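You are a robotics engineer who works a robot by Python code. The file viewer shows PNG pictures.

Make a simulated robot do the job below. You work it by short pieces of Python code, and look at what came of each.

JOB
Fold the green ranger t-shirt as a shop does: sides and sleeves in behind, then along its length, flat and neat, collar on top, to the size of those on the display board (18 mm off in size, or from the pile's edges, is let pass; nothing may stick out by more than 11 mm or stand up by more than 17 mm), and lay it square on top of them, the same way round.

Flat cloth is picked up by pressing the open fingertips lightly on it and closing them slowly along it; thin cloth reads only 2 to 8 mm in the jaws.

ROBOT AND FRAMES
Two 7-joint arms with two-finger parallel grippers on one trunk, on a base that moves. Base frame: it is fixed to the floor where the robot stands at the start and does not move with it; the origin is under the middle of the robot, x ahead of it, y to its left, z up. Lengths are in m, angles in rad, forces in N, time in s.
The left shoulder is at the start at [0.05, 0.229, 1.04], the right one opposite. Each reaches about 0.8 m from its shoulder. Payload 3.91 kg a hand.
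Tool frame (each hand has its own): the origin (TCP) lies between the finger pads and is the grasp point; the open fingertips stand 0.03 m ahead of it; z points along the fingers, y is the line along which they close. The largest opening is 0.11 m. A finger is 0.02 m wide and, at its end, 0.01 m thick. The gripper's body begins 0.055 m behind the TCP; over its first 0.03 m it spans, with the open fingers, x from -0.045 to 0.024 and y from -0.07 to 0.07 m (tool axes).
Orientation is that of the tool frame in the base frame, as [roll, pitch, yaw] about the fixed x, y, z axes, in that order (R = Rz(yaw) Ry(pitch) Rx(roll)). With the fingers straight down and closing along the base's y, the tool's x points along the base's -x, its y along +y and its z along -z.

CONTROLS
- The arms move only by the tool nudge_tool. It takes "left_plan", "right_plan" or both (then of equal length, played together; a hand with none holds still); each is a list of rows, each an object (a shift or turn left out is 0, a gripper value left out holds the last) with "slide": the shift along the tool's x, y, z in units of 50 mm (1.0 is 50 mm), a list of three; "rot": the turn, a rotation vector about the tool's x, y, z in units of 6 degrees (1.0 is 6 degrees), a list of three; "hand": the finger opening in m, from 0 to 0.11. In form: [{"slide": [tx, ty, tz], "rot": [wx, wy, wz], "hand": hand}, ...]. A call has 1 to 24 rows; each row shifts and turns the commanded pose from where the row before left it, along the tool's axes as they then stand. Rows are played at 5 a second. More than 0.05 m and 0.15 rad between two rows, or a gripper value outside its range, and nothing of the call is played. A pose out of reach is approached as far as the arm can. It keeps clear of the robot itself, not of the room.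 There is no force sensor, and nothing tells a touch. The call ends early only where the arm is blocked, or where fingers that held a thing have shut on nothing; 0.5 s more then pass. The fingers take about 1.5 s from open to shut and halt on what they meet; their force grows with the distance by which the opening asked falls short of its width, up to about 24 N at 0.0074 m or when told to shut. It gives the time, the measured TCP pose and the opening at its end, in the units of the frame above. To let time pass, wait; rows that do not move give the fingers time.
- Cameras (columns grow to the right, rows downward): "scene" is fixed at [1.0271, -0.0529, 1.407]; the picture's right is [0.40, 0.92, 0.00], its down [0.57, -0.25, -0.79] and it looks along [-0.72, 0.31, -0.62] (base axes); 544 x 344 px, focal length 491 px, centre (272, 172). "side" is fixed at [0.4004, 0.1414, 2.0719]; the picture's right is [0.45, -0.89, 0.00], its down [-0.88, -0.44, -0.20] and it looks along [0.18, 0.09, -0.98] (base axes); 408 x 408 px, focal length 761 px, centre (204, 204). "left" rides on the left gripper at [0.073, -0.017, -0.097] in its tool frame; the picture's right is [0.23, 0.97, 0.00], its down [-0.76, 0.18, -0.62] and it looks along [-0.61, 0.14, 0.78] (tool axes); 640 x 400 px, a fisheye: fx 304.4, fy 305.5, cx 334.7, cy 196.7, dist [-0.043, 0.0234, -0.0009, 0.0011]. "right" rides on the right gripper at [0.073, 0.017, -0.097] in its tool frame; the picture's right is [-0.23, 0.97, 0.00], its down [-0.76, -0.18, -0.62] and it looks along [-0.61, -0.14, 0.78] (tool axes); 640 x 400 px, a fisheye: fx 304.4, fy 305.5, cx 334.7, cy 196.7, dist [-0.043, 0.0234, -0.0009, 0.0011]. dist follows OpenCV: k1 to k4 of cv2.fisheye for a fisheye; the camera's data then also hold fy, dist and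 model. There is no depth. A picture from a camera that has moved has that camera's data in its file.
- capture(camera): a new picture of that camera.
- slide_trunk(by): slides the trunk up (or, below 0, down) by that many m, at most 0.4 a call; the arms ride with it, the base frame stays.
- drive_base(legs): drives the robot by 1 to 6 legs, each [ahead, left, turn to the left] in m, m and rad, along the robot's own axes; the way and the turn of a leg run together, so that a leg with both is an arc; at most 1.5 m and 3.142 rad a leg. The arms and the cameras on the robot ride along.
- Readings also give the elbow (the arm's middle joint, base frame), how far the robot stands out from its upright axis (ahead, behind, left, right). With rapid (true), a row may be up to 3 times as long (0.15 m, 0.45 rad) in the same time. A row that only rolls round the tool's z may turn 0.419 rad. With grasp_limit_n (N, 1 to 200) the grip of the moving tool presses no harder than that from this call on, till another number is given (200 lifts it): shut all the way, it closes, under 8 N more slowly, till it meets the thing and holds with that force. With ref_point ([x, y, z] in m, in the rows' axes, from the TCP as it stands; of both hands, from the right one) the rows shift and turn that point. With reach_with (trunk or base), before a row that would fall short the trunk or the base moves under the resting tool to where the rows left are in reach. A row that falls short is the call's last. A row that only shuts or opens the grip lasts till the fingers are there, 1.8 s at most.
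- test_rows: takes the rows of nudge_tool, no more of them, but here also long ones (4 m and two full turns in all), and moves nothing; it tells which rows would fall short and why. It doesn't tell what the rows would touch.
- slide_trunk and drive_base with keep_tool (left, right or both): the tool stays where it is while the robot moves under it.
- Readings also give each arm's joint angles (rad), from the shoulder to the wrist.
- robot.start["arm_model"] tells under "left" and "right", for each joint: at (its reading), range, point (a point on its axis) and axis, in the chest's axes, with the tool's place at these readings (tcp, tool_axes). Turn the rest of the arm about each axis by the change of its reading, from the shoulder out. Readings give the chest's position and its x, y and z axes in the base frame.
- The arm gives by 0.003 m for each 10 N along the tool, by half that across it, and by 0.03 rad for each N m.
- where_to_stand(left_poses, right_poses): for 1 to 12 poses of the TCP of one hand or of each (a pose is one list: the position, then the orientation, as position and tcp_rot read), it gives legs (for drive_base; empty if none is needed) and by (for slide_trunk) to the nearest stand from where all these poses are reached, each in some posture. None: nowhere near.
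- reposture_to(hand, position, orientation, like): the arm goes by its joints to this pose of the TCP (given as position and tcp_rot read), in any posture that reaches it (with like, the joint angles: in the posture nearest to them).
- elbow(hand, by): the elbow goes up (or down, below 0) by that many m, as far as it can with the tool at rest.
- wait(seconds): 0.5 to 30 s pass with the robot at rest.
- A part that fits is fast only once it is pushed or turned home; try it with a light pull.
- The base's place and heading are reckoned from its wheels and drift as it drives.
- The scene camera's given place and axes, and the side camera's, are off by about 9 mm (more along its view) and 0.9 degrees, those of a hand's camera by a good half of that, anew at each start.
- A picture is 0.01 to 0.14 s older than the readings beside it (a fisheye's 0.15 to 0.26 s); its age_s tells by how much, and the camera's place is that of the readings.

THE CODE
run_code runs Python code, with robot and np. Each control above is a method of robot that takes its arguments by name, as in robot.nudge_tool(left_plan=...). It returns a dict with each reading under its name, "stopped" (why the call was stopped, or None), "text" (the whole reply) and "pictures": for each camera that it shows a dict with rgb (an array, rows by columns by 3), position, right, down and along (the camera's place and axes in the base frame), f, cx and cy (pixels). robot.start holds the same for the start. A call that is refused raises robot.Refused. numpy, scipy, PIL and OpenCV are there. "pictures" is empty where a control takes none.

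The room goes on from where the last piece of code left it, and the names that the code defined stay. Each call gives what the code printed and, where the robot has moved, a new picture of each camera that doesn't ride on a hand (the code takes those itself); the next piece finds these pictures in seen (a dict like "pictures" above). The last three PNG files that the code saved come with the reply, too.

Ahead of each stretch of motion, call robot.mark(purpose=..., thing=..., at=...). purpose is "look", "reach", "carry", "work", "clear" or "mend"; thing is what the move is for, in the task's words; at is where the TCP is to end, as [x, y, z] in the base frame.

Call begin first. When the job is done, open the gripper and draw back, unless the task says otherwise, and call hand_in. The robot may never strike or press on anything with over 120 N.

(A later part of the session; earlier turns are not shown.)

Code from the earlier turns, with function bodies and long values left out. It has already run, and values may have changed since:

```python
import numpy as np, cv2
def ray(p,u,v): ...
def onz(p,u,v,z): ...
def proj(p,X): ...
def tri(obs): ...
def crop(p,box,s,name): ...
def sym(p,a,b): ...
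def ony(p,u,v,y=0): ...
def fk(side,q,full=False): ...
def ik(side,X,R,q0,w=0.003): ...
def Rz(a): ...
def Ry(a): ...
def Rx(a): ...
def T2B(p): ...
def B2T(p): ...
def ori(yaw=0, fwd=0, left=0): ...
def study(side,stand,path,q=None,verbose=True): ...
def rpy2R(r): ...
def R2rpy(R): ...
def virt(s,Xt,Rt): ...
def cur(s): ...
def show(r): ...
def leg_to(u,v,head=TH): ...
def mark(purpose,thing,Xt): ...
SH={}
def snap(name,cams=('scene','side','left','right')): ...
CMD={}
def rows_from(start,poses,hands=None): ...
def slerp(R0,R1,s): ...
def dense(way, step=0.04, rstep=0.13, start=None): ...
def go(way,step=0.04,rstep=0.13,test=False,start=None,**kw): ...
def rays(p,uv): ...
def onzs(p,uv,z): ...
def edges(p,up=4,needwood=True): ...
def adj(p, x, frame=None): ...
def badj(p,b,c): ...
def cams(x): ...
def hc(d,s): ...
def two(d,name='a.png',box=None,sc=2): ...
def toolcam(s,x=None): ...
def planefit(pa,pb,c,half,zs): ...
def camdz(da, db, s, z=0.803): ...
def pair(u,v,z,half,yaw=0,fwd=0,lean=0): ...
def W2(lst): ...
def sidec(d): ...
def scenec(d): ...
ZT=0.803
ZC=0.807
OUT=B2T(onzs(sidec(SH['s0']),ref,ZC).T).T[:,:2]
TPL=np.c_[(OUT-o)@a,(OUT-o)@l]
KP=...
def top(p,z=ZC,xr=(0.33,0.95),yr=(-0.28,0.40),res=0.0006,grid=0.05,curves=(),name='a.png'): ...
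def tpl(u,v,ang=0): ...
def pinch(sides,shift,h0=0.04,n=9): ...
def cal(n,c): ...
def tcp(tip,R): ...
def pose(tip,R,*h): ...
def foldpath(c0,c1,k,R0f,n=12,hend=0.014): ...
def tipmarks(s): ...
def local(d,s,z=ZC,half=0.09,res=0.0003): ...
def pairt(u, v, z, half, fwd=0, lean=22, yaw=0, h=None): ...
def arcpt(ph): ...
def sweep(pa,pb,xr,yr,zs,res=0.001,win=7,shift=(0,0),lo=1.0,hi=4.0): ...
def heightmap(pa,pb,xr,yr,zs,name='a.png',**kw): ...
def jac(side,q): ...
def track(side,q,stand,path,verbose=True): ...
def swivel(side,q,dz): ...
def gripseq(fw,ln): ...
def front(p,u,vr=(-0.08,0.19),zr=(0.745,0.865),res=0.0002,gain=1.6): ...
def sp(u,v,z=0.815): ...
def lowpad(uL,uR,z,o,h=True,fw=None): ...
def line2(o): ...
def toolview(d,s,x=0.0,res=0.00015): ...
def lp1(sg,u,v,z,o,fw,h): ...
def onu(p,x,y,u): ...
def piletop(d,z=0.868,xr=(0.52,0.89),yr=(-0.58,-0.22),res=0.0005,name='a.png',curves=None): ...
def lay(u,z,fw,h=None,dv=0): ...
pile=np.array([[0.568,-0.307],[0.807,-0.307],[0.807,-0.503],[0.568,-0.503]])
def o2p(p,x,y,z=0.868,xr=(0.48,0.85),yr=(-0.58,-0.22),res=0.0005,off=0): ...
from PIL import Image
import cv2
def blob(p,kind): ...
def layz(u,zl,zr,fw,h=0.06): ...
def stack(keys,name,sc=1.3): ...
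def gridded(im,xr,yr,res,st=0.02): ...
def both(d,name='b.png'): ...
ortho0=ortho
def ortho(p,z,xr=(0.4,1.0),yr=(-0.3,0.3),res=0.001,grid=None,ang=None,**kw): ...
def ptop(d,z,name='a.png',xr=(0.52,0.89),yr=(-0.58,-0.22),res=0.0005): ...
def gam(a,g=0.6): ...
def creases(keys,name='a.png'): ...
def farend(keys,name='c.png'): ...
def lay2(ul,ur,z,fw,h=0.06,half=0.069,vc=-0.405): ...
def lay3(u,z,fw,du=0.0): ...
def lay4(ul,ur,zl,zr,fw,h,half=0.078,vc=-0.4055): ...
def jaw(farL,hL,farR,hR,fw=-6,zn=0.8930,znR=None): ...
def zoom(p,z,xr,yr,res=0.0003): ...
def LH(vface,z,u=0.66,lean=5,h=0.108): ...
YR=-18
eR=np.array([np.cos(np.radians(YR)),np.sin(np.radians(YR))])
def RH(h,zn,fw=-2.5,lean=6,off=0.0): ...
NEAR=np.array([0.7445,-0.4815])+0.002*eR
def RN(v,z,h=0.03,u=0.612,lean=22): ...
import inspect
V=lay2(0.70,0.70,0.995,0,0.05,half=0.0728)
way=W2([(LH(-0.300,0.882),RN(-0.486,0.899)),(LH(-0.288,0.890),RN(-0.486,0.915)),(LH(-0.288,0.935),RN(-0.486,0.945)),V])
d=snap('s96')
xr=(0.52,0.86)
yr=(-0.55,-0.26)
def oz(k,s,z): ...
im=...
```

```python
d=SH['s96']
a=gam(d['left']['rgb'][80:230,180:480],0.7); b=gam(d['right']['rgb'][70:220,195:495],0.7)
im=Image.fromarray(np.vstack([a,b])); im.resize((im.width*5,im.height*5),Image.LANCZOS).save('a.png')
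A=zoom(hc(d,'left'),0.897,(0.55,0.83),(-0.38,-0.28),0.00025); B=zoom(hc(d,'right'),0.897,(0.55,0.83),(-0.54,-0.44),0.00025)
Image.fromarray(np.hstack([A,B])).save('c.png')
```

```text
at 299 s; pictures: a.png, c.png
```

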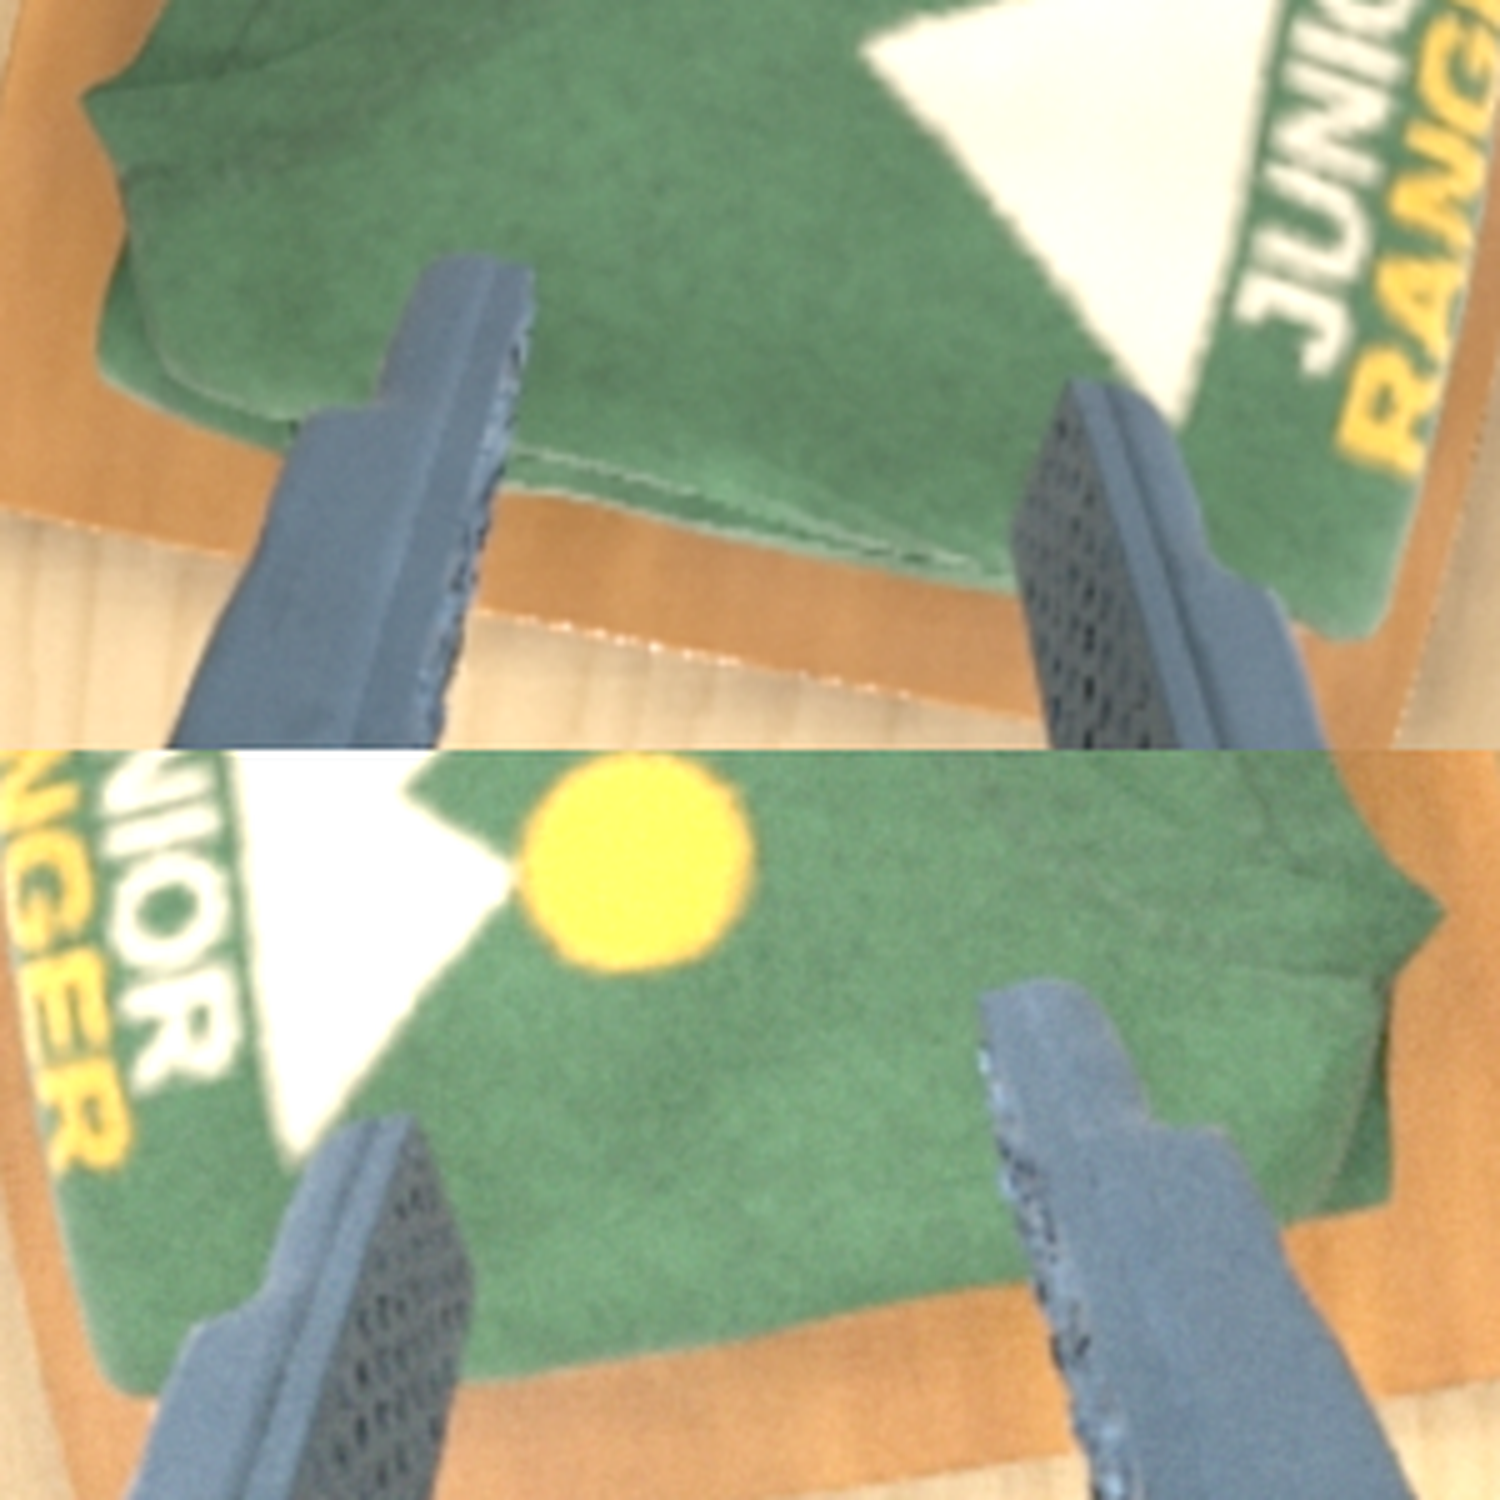

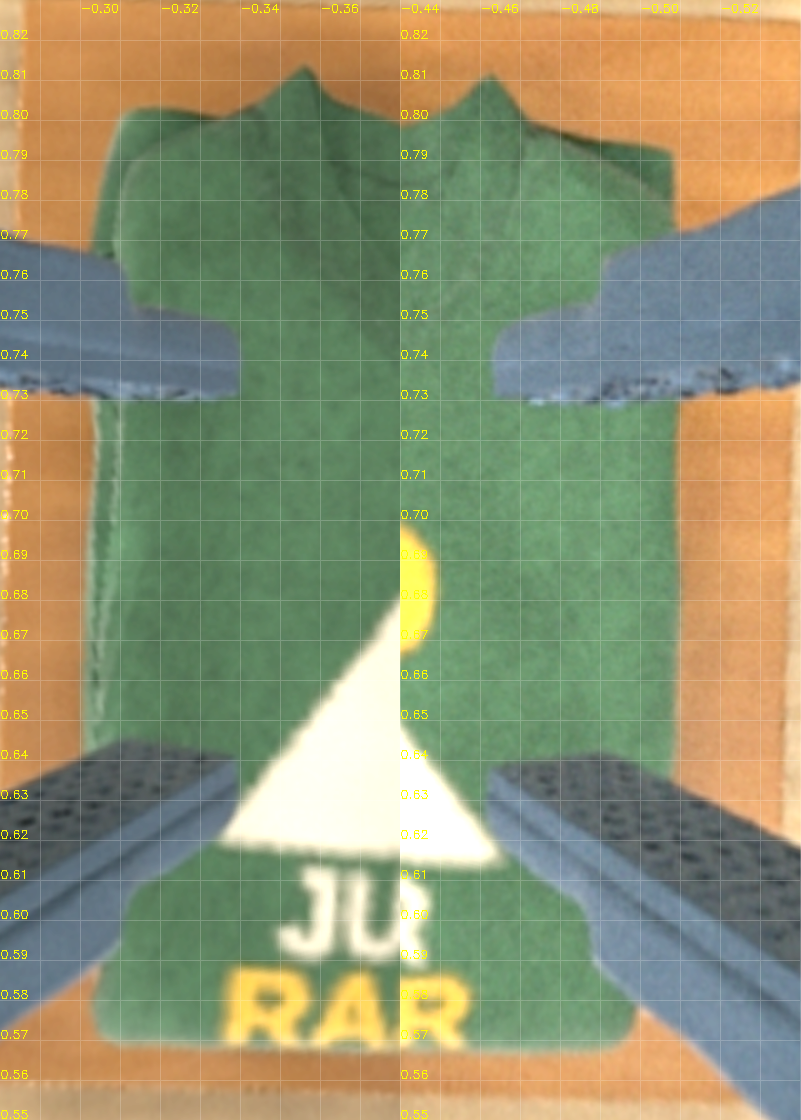

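```python
try:
    print(KP)
except Exception as e: print(e)
print(type(TPL), getattr(TPL,'shape',None))
print(OUT if not hasattr(OUT,'shape') else (OUT.shape, OUT.min(0),OUT.max(0)))
xr=(0.75,0.83)
rows=[]
for k in ['s46','s89','s93','s96']:
    z=0.886 if k=='s46' else 0.892
    A=zoom(hc(SH[k],'left'),z,xr,(-0.39,-0.285),0.0002); B=zoom(hc(SH[k],'right'),z,xr,(-0.53,-0.425),0.0002)
    rows.append(np.hstack([A,B]))
Image.fromarray(np.vstack(rows)).save('a.png')
```

```text
{'hemL': array([0.    , 0.1803]), 'hemR': array([ 0.    , -0.1803]), 'pitL': array([0.2892, 0.1809]), 'pitR': array([ 0.2874, -0.1792]), 'slLlo': array([0.2738, 0.2174]), 'slLhi': array([0.3707, 0.2792]), 'slRlo': array([ 0.2749, -0.2163]), 'slRhi': array([ 0.372 , -0.2771]), 'shL': array([0.4467, 0.1532]), 'shR': array([ 0.4489, -0.1511]), 'nL': array([0.4936, 0.0584]), 'nR': array([ 0.4938, -0.0558]), 'nmid': array([0.4769, 0.0017]), 'txtL': array([0.2489, 0.0623]), 'txtR': array([ 0.2502, -0.0597]), 'sun': array([ 0.3616, -0.0286]), 'b1': array([-0.0154, -0.261 ]), 'b2': array([ 0.3378, -0.3065])}
<class 'numpy.ndarray'> (4115, 2)
((4115, 2), array([ 0.4696, -0.2123]), array([0.9893, 0.3387]))
at 299 s; pictures: a.png
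```

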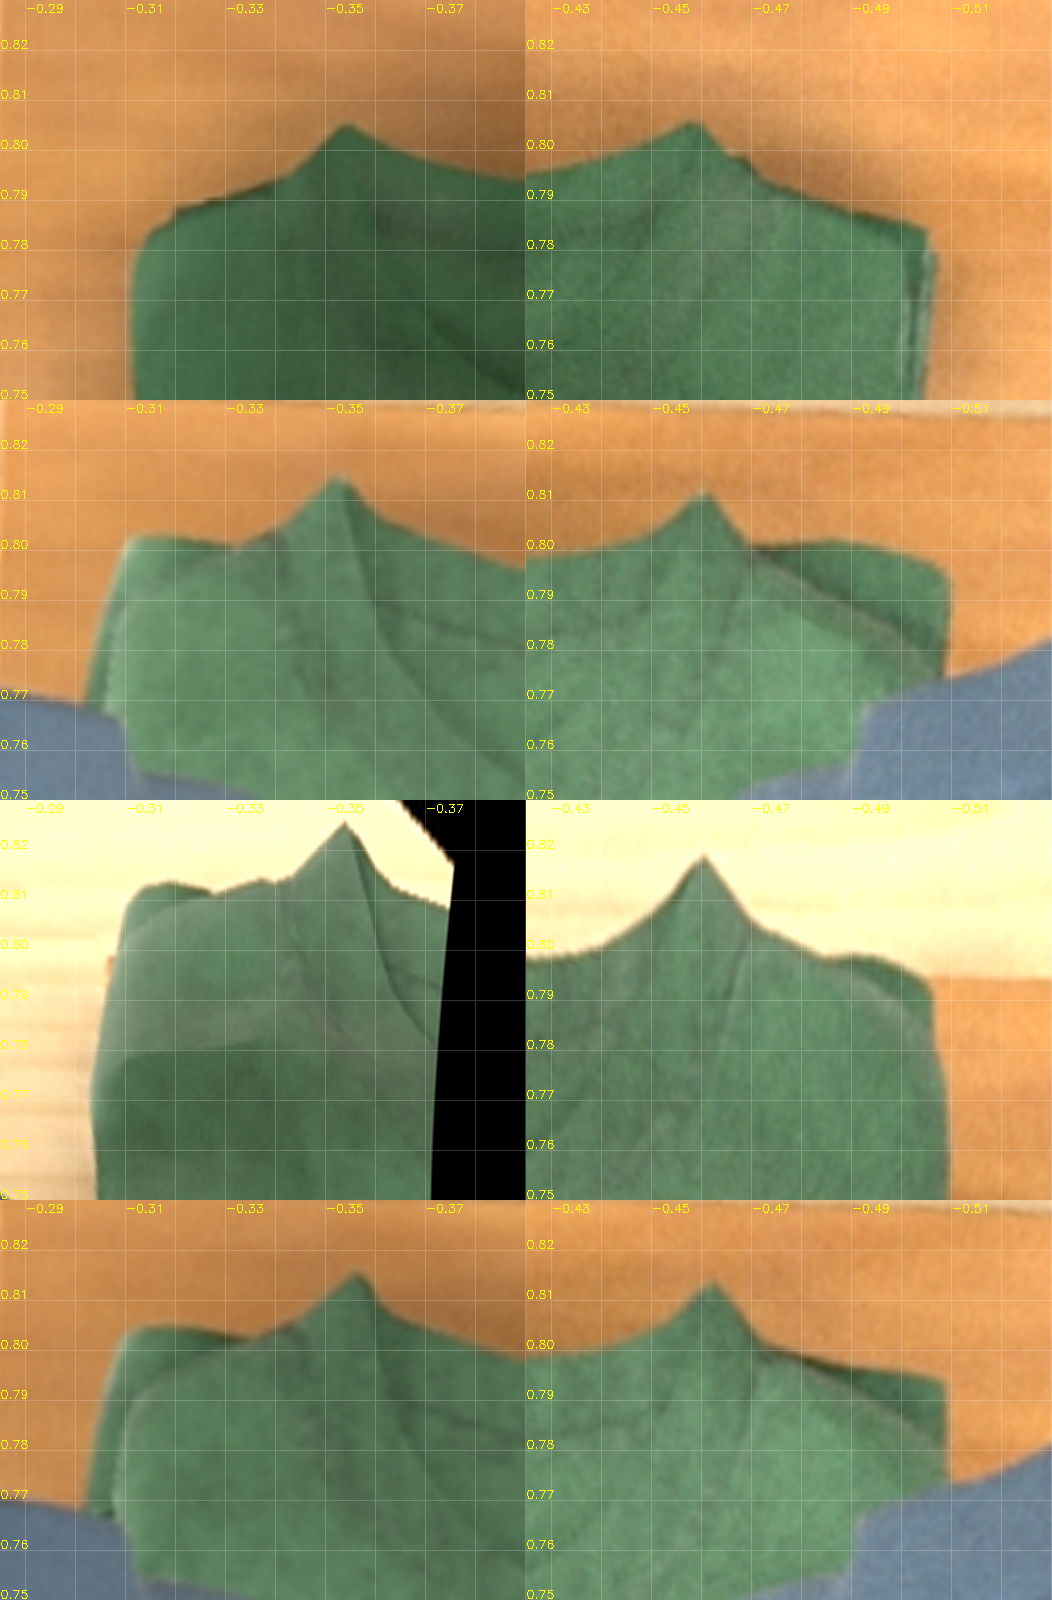

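```python
Pc=T2B((0.69,-0.405,0.886))
cands=[]
for k,v in SH.items():
    n=int(k[1:]) if k[1:].isdigit() else -1
    if n>47: continue
    for s in ('left','right','scene','side'):
        if s not in v: continue
        try:
            uv=np.array(proj(v[s],Pc)).ravel()
        except Exception as e:
            print(k,s,e); continue
        H,Wd=v[s]['rgb'].shape[:2]
        dirv=(Pc-np.array(v[s]['position'])); dist=np.linalg.norm(dirv)
        if dirv@np.array(v[s]['along'])>0 and 0<uv[0]<Wd and 0<uv[1]<H: cands.append((k,s,np.round(uv),round(dist,2)))
for c_ in cands: print(c_)
```

```text
('s0', 'left', array([ 50., 250.]), np.float64(0.81))
('s0', 'right', array([302., 301.]), np.float64(0.63))
('s1', 'right', array([167., 215.]), np.float64(0.71))
('s2', 'right', array([349., 171.]), np.float64(0.51))
('s3', 'right', array([487., 321.]), np.float64(0.4))
('s4', 'right', array([501., 394.]), np.float64(0.37))
('s8', 'right', array([431., 153.]), np.float64(0.7))
('s9', 'right', array([413., 232.]), np.float64(0.52))
('s12', 'right', array([264., 301.]), np.float64(0.34))
('s13', 'right', array([139., 350.]), np.float64(0.48))
('s14', 'right', array([125., 396.]), np.float64(0.48))
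('s15', 'right', array([121., 395.]), np.float64(0.48))
('s16', 'right', array([143., 386.]), np.float64(0.51))
('s17', 'right', array([317., 379.]), np.float64(0.38))
('s18', 'left', array([ 54., 360.]), np.float64(0.76))
('s19', 'left', array([ 60., 373.]), np.float64(0.77))
('s20', 'left', array([ 63., 375.]), np.float64(0.77))
('s24', 'right', array([ 53., 229.]), np.float64(0.32))
('s25', 'right', array([ 28., 289.]), np.float64(0.33))
('s26', 'right', array([ 16., 313.]), np.float64(0.32))
('s27', 'right', array([ 12., 312.]), np.float64(0.33))
('s30', 'right', array([185., 382.]), np.float64(0.51))
('s35', 'right', array([482., 400.]), np.float64(0.49))
('s39', 'right', array([516., 322.]), np.float64(0.62))
('s40', 'right', array([518., 353.]), np.float64(0.56))
('s41', 'right', array([497., 361.]), np.float64(0.55))
('s42', 'right', array([538., 367.]), np.float64(0.54))
('s43', 'right', array([492., 329.]), np.float64(0.61))
('s44', 'left', array([257.,  71.]), np.float64(0.43))
('s44', 'right', array([413.,  81.]), np.float64(0.43))
('s45', 'left', array([259.,  71.]), np.float64(0.43))
('s45', 'right', array([412.,  81.]), np.float64(0.43))
('s46', 'left', array([319.,  62.]), np.float64(0.26))
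('s46', 'right', array([345.,  52.]), np.float64(0.26))
('s47', 'left', array([440.,  70.]), np.float64(0.21))
('s47', 'right', array([223.,  59.]), np.float64(0.21))
at 299 s; pictures: none, as the robot has not moved
```

```python
ims=[]
for k,s in [('s2','right'),('s9','right'),('s12','right'),('s24','right')]:
    p=SH[k][s]; uv=np.array(proj(p,Pc)).ravel().astype(int)
    rgb=np.pad(p['rgb'],((200,200),(200,200),(0,0)))
    r_=130
    c_=rgb[uv[1]+200-r_:uv[1]+200+r_,uv[0]+200-r_:uv[0]+200+r_]
    ims.append(np.array(Image.fromarray(gam(c_,0.8)).resize((780,780),Image.LANCZOS)))
Image.fromarray(np.vstack([np.hstack(ims[:2]),np.hstack(ims[2:])])).save('a.png')
a=gam(SH['s47']['left']['rgb'][20:240,150:350],0.6); b=gam(SH['s47']['right']['rgb'][0:220,340:540],0.6)
im=Image.fromarray(np.hstack([a,b])); im.resize((im.width*4,im.height*4),Image.LANCZOS).save('c.png')
```

```text
at 299 s; pictures: a.png, c.png
```

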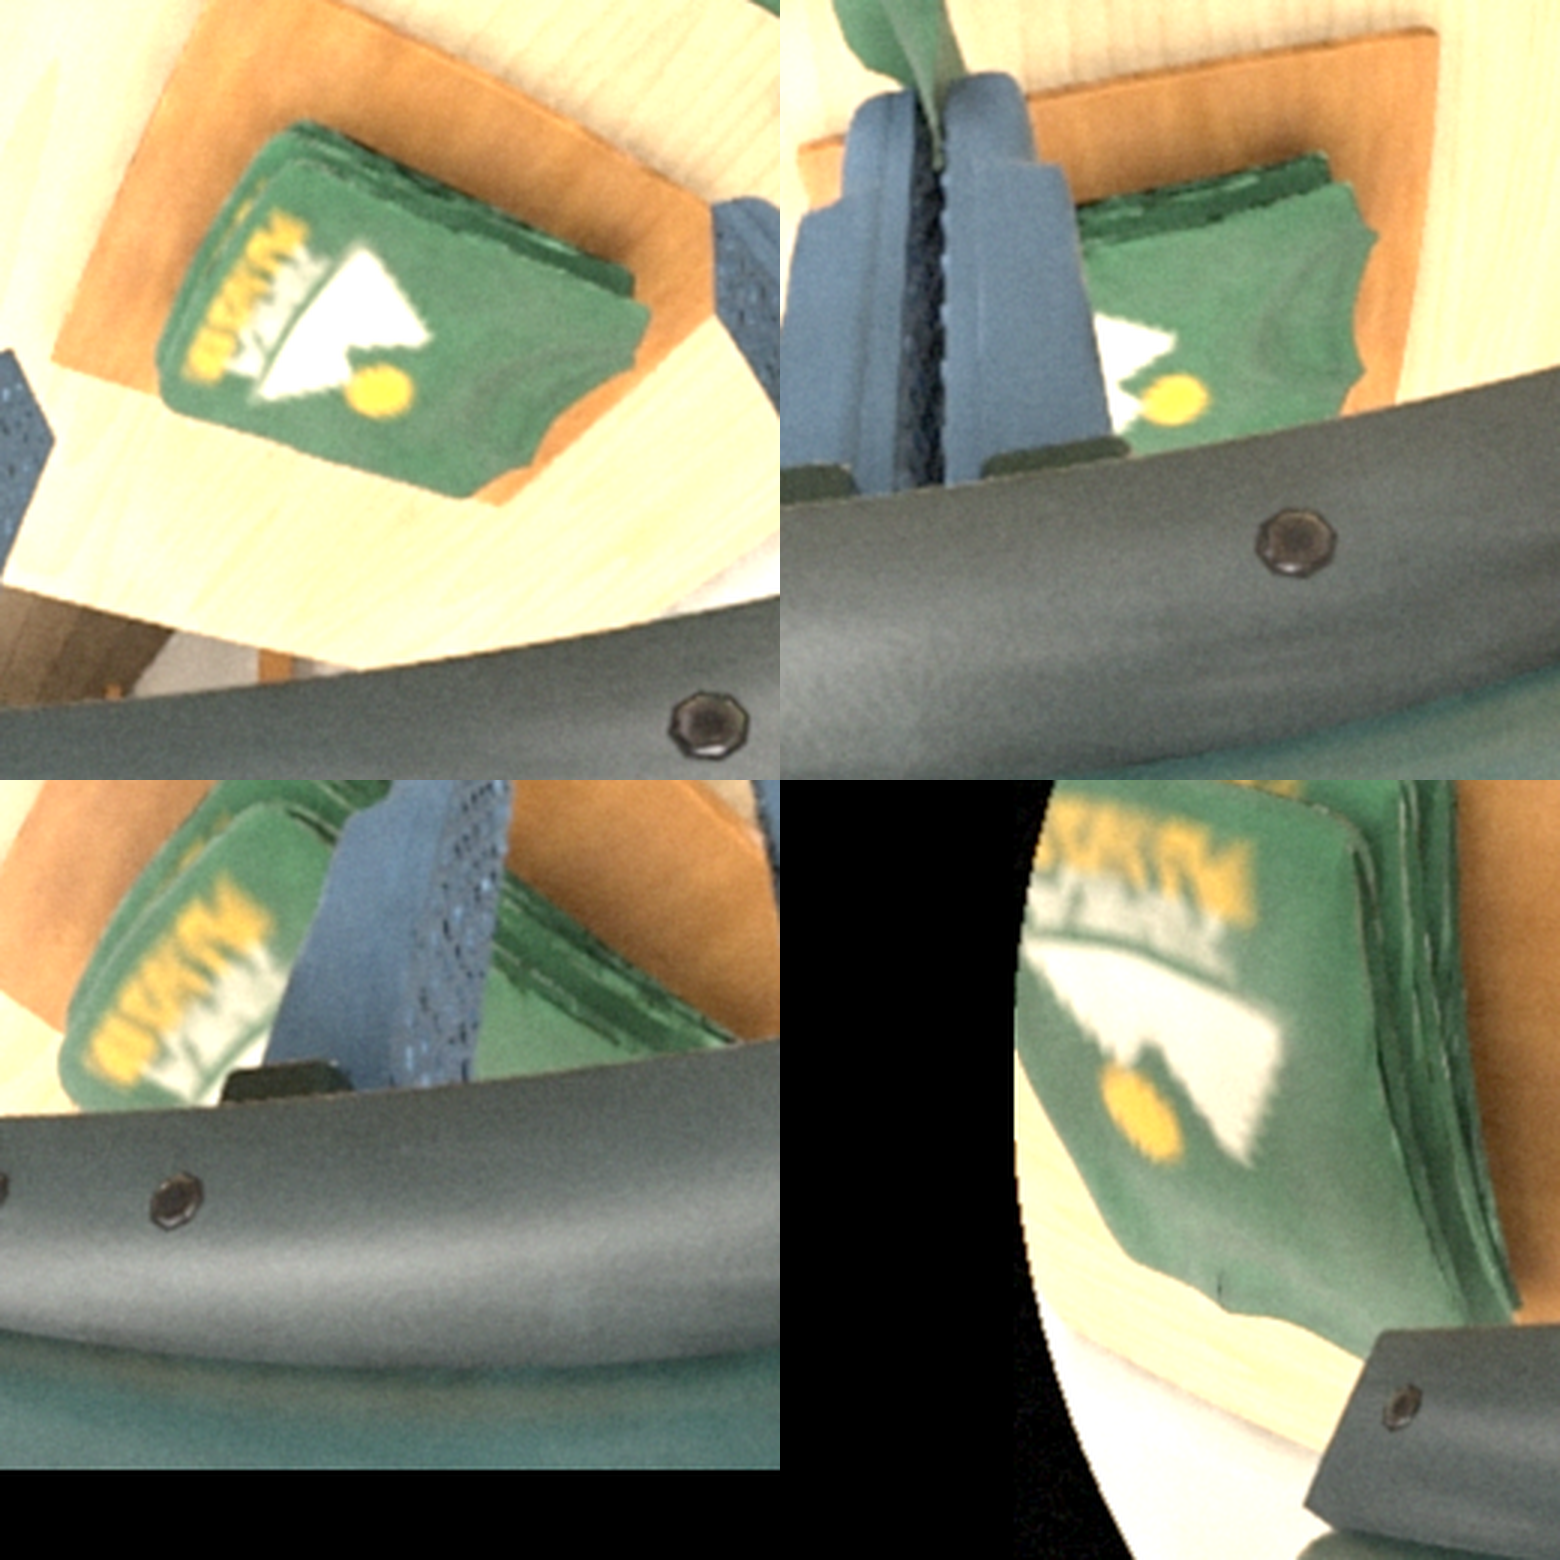

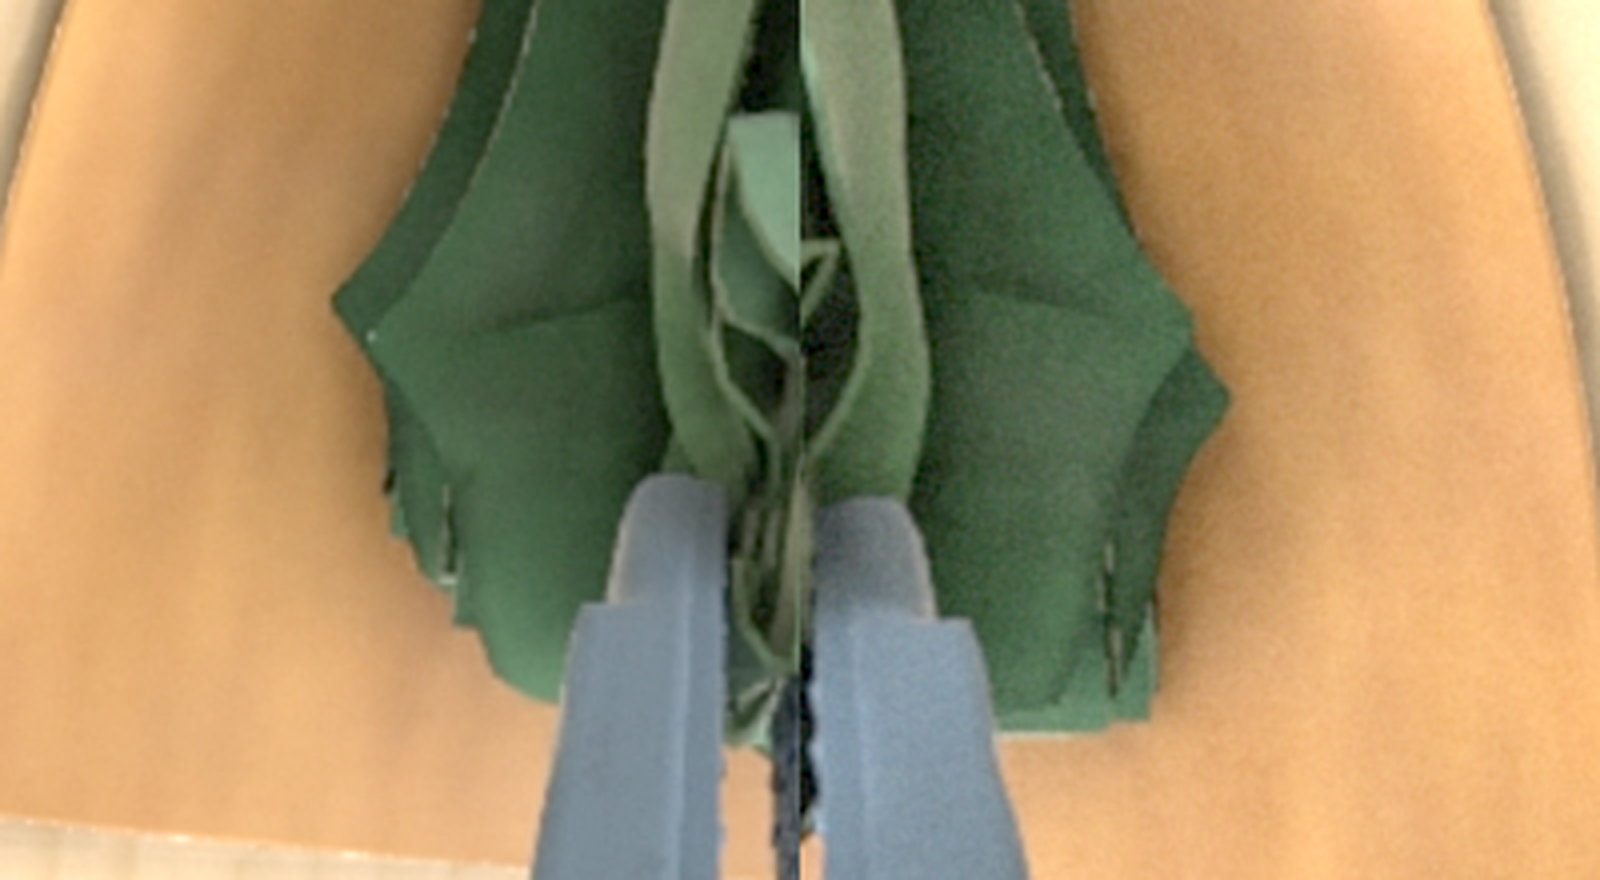

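```python
print(YR,eR,NEAR)
for k in ['s84','s85','s86','s87','s88','s90','s91','s92']:
    st=SH[k]['state']; 
    print(k,{kk:st[kk] for kk in st if 'open' in kk or 'tcp' in kk or 'position' in kk} if False else st['text'][:420].replace('\n',' '))
ims=[gam(SH[k]['right']['rgb'][0:300,180:600],0.7) for k in ['s90','s91','s92','s88']]
im=Image.fromarray(np.vstack([np.hstack(ims[:2]),np.hstack(ims[2:])])); im.resize((im.width*2,im.height*2),Image.LANCZOS).save('a.png')
```

```text
-18 [ 0.9511 -0.309 ] [ 0.7464 -0.4821]
s84 t: 277.5 left_position: [0.831, -0.0611, 0.9526] left_tcp_rot: [3.073, -0.387, -1.244] left_opening: 0.0698 left_joint angles: [1.258, 0.384, -1.11, 1.203, -1.635, 1.557, -0.833] left_elbow: [0.5401, 0.107, 1.077] right_position: [0.8858, -0.2338, 0.9529] right_tcp_rot: [-3.081, -0.379, 1.85] right_opening: 0.0698 right_joint angles: [1.223, 0.442, -1.058, 1.255, -1.667, 1.585, -0.824] right_elbow: [0.742, -0.5362, 1
s85 t: 279.2 left_position: [0.8277, -0.0628, 0.9194] left_tcp_rot: [3.095, -0.38, -1.251] left_opening: 0.0698 left_joint angles: [1.203, 0.396, -1.136, 1.225, -1.676, 1.491, -0.843] left_elbow: [0.533, 0.108, 1.0621] right_position: [0.8808, -0.2324, 0.9191] right_tcp_rot: [-3.089, -0.386, 1.852] right_opening: 0.0698 right_joint angles: [1.162, 0.449, -1.077, 1.267, -1.695, 1.517, -0.838] right_elbow: [0.736, -0.54, 1
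s86 t: 280.7 left_position: [0.8308, -0.0615, 0.9171] left_tcp_rot: [3.026, -0.379, -1.222] left_opening: 0.0576 left_joint angles: [1.218, 0.356, -1.134, 1.129, -1.641, 1.532, -0.873] left_elbow: [0.5419, 0.0991, 1.064] right_position: [0.8863, -0.2306, 0.9172] right_tcp_rot: [-3.026, -0.38, 1.829] right_opening: 0.0554 right_joint angles: [1.185, 0.403, -1.08, 1.162, -1.665, 1.557, -0.874] right_elbow: [0.7389, -0.525,
s87 t: 281.9 left_position: [0.8355, -0.06, 0.9172] left_tcp_rot: [3.047, -0.382, -1.23] left_opening: 0.049 left_joint angles: [1.22, 0.353, -1.136, 1.117, -1.648, 1.518, -0.888] left_elbow: [0.542, 0.0981, 1.065] right_position: [0.8915, -0.2291, 0.9158] right_tcp_rot: [-3.044, -0.382, 1.84] right_opening: 0.0468 right_joint angles: [1.189, 0.396, -1.082, 1.143, -1.674, 1.543, -0.894] right_elbow: [0.7391, -0.523, 1.05
s88 t: 282.8 left_position: [0.8384, -0.0593, 0.9173] left_tcp_rot: [3.049, -0.377, -1.232] left_opening: 0.0446 left_joint angles: [1.227, 0.344, -1.138, 1.1, -1.651, 1.52, -0.895] left_elbow: [0.545, 0.0961, 1.067] right_position: [0.8971, -0.2277, 0.916] right_tcp_rot: [-3.047, -0.389, 1.84] right_opening: 0.0356 right_joint angles: [1.196, 0.384, -1.08, 1.108, -1.67, 1.539, -0.918] right_elbow: [0.74, -0.519, 1.0599]
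s90 t: 287.0 left_position: [0.7137, -0.0561, 0.9446] left_tcp_rot: [3.138, -0.091, -1.267] left_opening: 0.1084 left_joint angles: [1.215, 0.613, -1.203, 1.806, -1.777, 1.707, -0.463] left_elbow: [0.49, 0.1572, 1.0751] right_position: [0.889, -0.2292, 0.9433] right_tcp_rot: [-3.093, -0.109, 1.565] right_opening: 0.0623 right_joint angles: [1.292, 0.351, -1.173, 1.216, -1.833, 1.674, -0.456] right_elbow: [0.7468, -0.5051
s91 t: 289.4 left_position: [0.7187, -0.0731, 0.9084] left_tcp_rot: [3.142, -0.085, -1.269] left_opening: 0.1084 left_joint angles: [1.164, 0.564, -1.253, 1.775, -1.854, 1.648, -0.45] left_elbow: [0.496, 0.145, 1.058] right_position: [0.8858, -0.2292, 0.9171] right_tcp_rot: [-3.089, -0.105, 1.569] right_opening: 0.0508 right_joint angles: [1.251, 0.351, -1.194, 1.215, -1.852, 1.632, -0.464] right_elbow: [0.7439, -0.5063,
s92 t: 290.2 left_position: [0.7212, -0.0807, 0.9116] left_tcp_rot: [-3.14, -0.086, -1.267] left_opening: 0.1084 left_joint angles: [1.171, 0.539, -1.255, 1.766, -1.854, 1.655, -0.435] left_elbow: [0.5021, 0.141, 1.0591] right_position: [0.8819, -0.2293, 0.9172] right_tcp_rot: [-3.089, -0.105, 1.571] right_opening: 0.0428 right_joint angles: [1.248, 0.356, -1.194, 1.234, -1.852, 1.635, -0.452] right_elbow: [0.7431, -0.50
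at 299 s; pictures: a.png
```

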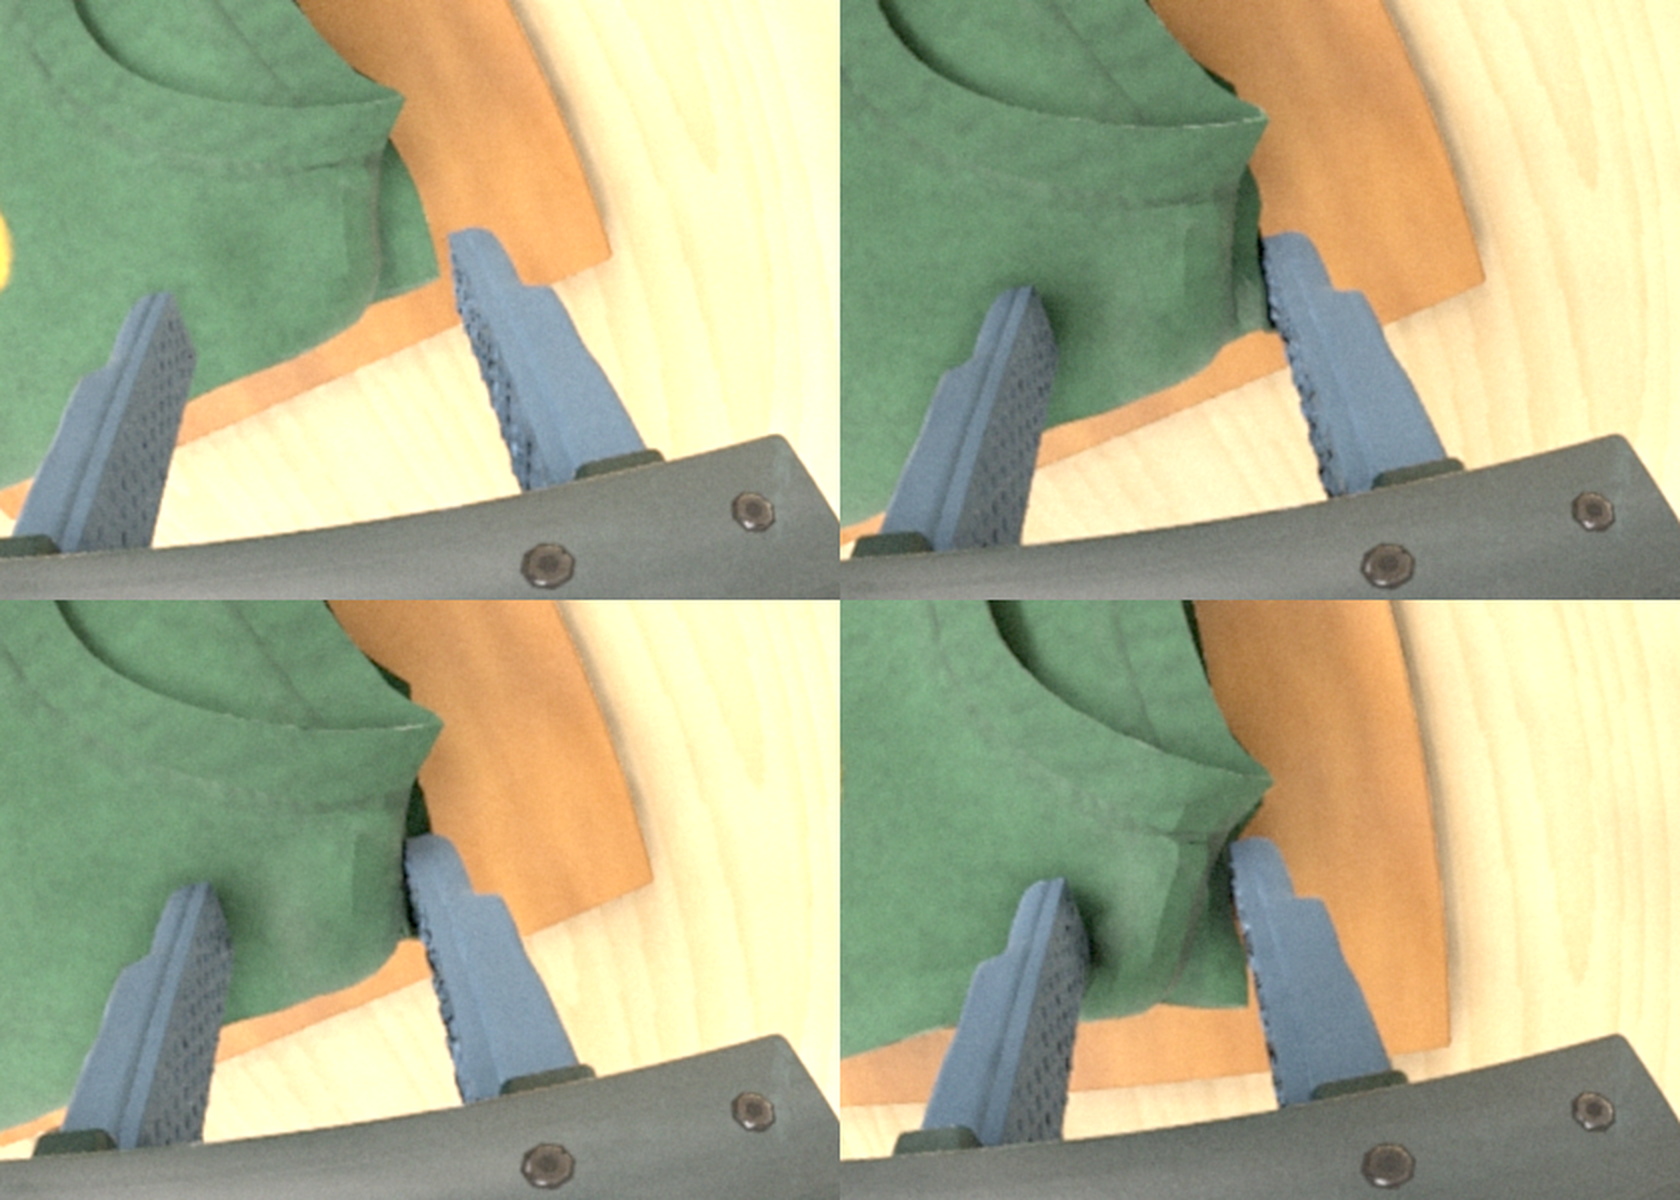

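```python
xr=(0.53,0.88)
def comb(k,z=0.897,res=0.0008):
    A=ortho0(hc(SH[k],'left'),z,xr,(-0.405,-0.27),res); B=ortho0(hc(SH[k],'right'),z,xr,(-0.54,-0.405),res)
    im=gridded(gam(np.hstack([A,B]),0.8),xr,(-0.54,-0.27),res,0.02)
    im=np.ascontiguousarray(im); st=SH[k]['state']
    tl=B2T(np.array(st['left_position']))
    cv2.putText(im,'%s %.3f %.3f'%(k,tl[0],tl[2]),(60,im.shape[0]-8),0,0.5,(0,0,255),2)
    return im
ks=['s62','s63','s64','s65','s66','s67','s73','s74','s75','s76','s82','s83','s84','s88','s89']
ims=[comb(k) for k in ks]
Image.fromarray(np.vstack([np.hstack(ims[i:i+5]) for i in (0,5,10)])).save('a.png')
```

```text
at 299 s; pictures: a.png
```

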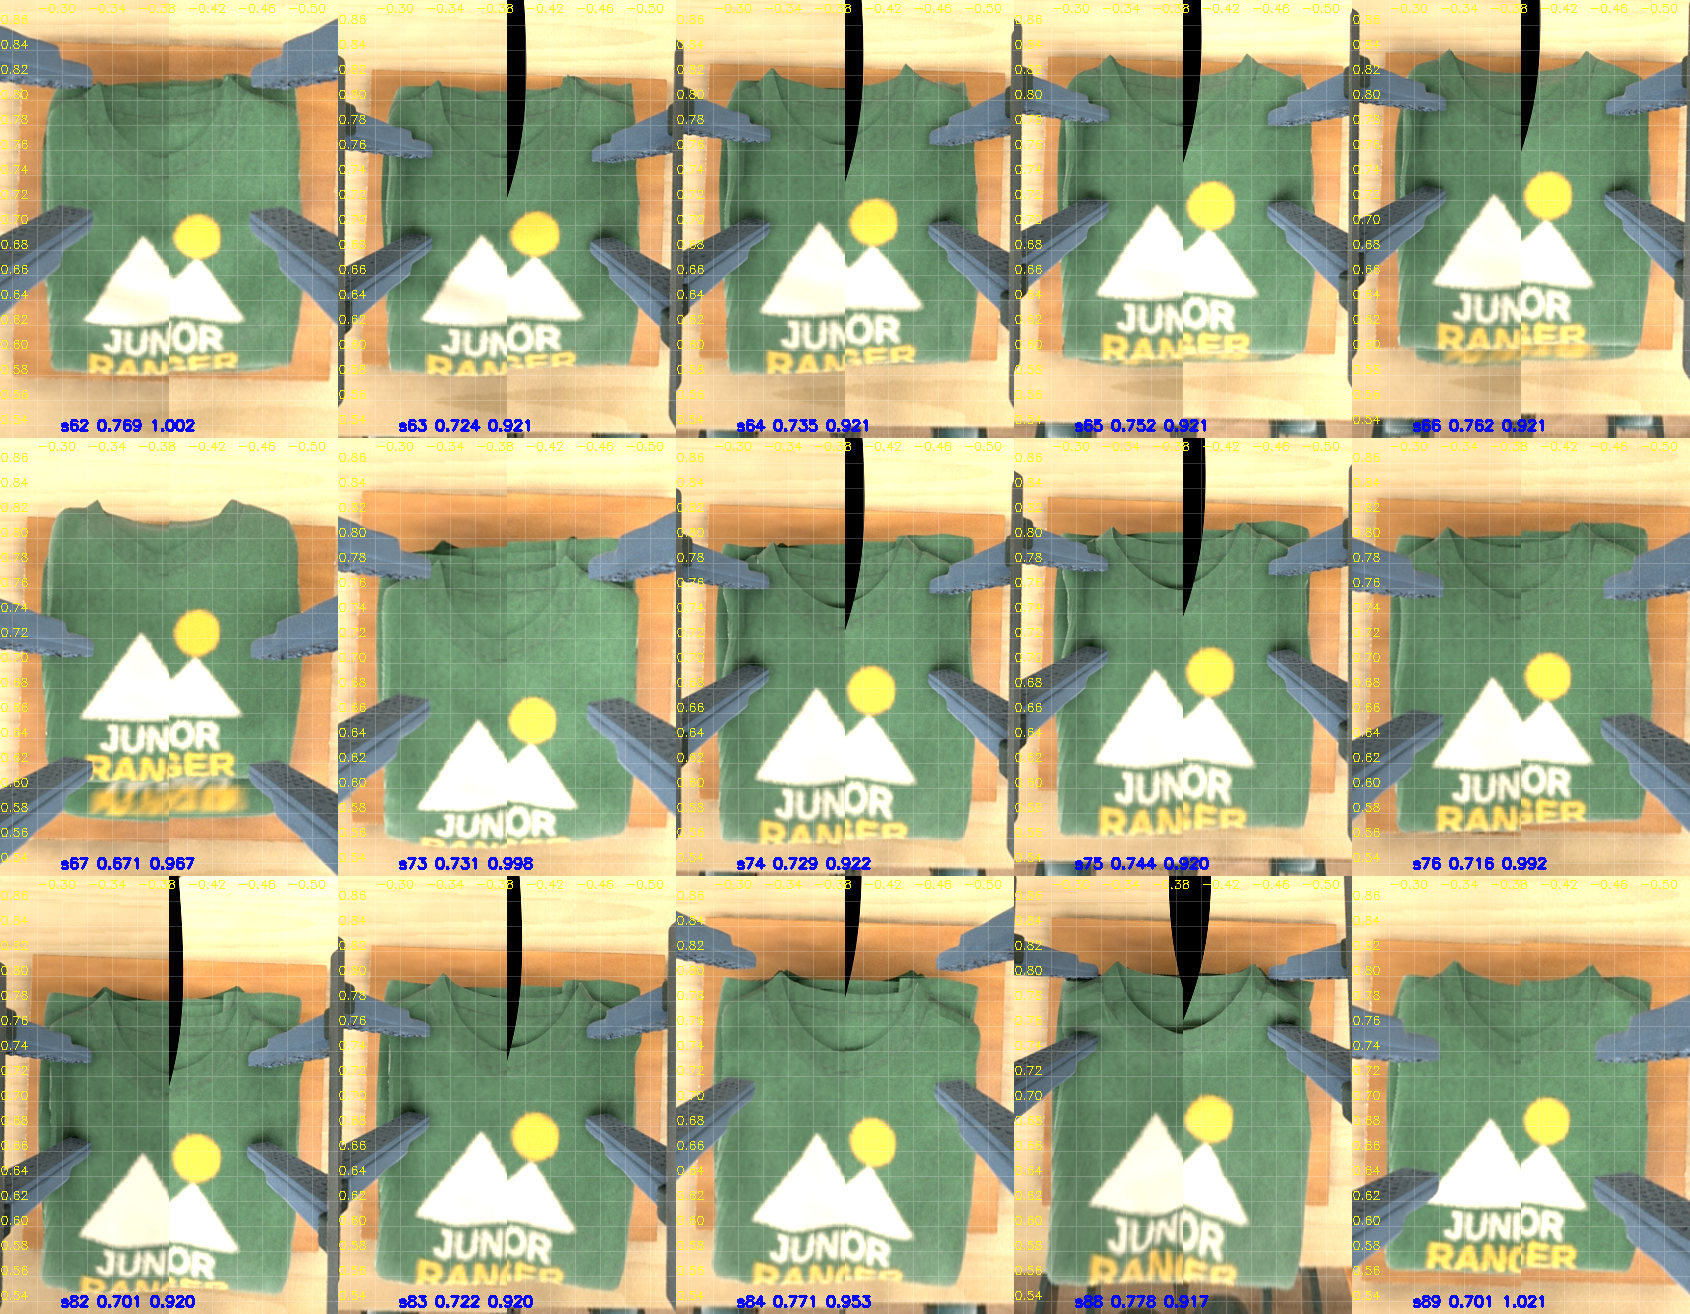

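```python
def sideedges(k,z,us,res=0.00025):
    o={}
    for s,yr,sg in (('left',(-0.36,-0.27),1),('right',(-0.54,-0.45),-1)):
        xr=(0.54,0.83)
        im=ortho0(hc(SH[k],s),z,xr,yr,res).astype(np.float32)
        g=(im[...,1]-im[...,0])/(im[...,1]+im[...,0]+1)   # green>0, wood<0
        bl=(im[...,2]-im[...,1])/(im[...,2]+im[...,1]+1)
        out=[]
        for u in us:
            i=int((xr[1]-u)/res); row=g[i-4:i+5].mean(0); rb=bl[i-4:i+5].mean(0)
            vs=yr[1]-(np.arange(len(row))+0.5)*res
            if sg<0: row=row[::-1]; vs=vs[::-1]; rb=rb[::-1]
            j=np.argmax(row>-0.02)
            ok=j>8 and rb[max(j-8,0):j+16].max()<0.0 and row[j-8]<-0.05
            out.append(vs[j] if ok else np.nan)
        o[s]=np.array(out)
    return o
us=np.arange(0.58,0.795,0.015)
np.set_printoptions(linewidth=220,precision=4,suppress=True)
print('u    ',us)
for k,z in [('s44',0.882),('s45',0.882),('s46',0.882),('s67',0.895),('s76',0.895),('s84',0.895),('s89',0.895),('s96',0.895)]:
    o=sideedges(k,z,us); print(k,'L',o['left']); print(k,'R',o['right']); print(k,'W',o['left']-o['right'])
xr=(0.52,0.86); yr=(-0.55,-0.26)
im=np.vstack([np.hstack([oz(k,'left',0.882),oz(k,'right',0.882)]) for k in ('s45','s50')])
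Image.fromarray(im).save('a.png')
```

```text
u     [0.58  0.595 0.61  0.625 0.64  0.655 0.67  0.685 0.7   0.715 0.73  0.745 0.76  0.775 0.79 ]
s44 L [    nan     nan     nan -0.3154 -0.3156 -0.3134 -0.3129 -0.3126 -0.3124 -0.3114 -0.3104 -0.3091 -0.3106 -0.3129 -0.3446]
s44 R [    nan     nan     nan -0.4959 -0.4971 -0.4976 -0.4986 -0.4996 -0.5004 -0.5011 -0.5026 -0.4999 -0.5001 -0.4831     nan]
s44 W [   nan    nan    nan 0.1805 0.1815 0.1842 0.1857 0.187  0.188  0.1898 0.1922 0.1907 0.1895 0.1703    nan]
s45 L [    nan     nan     nan -0.3129 -0.3129 -0.3111 -0.3104 -0.3099 -0.3091 -0.3091 -0.3081 -0.3071 -0.3079 -0.3096 -0.3401]
s45 R [    nan     nan     nan -0.4989 -0.5001 -0.5011 -0.5014 -0.5024 -0.5036 -0.5044 -0.5054 -0.5049 -0.5041 -0.4969 -0.4611]
s45 W [   nan    nan    nan 0.186  0.1873 0.19   0.191  0.1925 0.1945 0.1952 0.1972 0.1977 0.1963 0.1872 0.121 ]
s46 L [    nan     nan     nan     nan -0.2894     nan     nan     nan -0.3136 -0.3126 -0.3124 -0.3121 -0.3109 -0.3111 -0.3284]
s46 R [    nan     nan     nan     nan -0.5339     nan     nan     nan -0.5019 -0.5029 -0.5031 -0.5039 -0.5056 -0.5071 -0.4836]
s46 W [   nan    nan    nan    nan 0.2445    nan    nan    nan 0.1883 0.1902 0.1908 0.1917 0.1947 0.196  0.1552]
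s67 L [    nan     nan     nan -0.3066 -0.3066 -0.3061 -0.3054 -0.3036 -0.3031     nan     nan     nan -0.3031 -0.3046 -0.3086]
s67 R [    nan     nan     nan -0.5024 -0.5051 -0.5071 -0.5096 -0.5101 -0.5114     nan     nan     nan -0.5086 -0.5076 -0.5079]
s67 W [   nan    nan    nan 0.1957 0.1985 0.201  0.2042 0.2065 0.2082    nan    nan    nan 0.2055 0.203  0.1992]
s76 L [    nan     nan     nan     nan     nan -0.3014 -0.3004 -0.2999 -0.2996 -0.2994 -0.2996 -0.3004     nan     nan     nan]
s76 R [    nan     nan     nan     nan     nan -0.5094 -0.5101 -0.5096 -0.5084 -0.5069 -0.5059 -0.5059     nan     nan     nan]
s76 W [   nan    nan    nan    nan    nan 0.208  0.2098 0.2097 0.2087 0.2075 0.2062 0.2055    nan    nan    nan]
s84 L [-0.2991 -0.3006 -0.3016 -0.3009     nan     nan     nan     nan -0.2814 -0.2991 -0.2999 -0.3006 -0.3019 -0.3036 -0.3059]
s84 R [-0.5011 -0.5024 -0.5049     nan     nan     nan     nan     nan     nan -0.5096 -0.5101 -0.5134 -0.5101 -0.5094 -0.5111]
s84 W [0.202  0.2017 0.2032    nan    nan    nan    nan    nan    nan 0.2105 0.2103 0.2127 0.2083 0.2057 0.2053]
s89 L [    nan     nan     nan     nan     nan -0.2976 -0.2976 -0.2976 -0.2974 -0.2979 -0.2989     nan     nan     nan -0.3076]
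s89 R [    nan     nan     nan     nan -0.5041 -0.5054 -0.5061 -0.5059 -0.5056 -0.5056 -0.5061     nan     nan     nan -0.5089]
s89 W [   nan    nan    nan    nan    nan 0.2077 0.2085 0.2082 0.2082 0.2077 0.2073    nan    nan    nan 0.2012]
s96 L [    nan     nan     nan     nan -0.3009 -0.3006 -0.3011 -0.3016 -0.3024 -0.3039 -0.3031     nan     nan     nan -0.3069]
s96 R [    nan     nan     nan     nan -0.5086 -0.5091 -0.5096 -0.5099 -0.5091 -0.5089 -0.5101     nan     nan     nan -0.5081]
s96 W [   nan    nan    nan    nan 0.2077 0.2085 0.2085 0.2082 0.2068 0.205  0.207     nan    nan    nan 0.2013]
at 299 s; pictures: a.png
```

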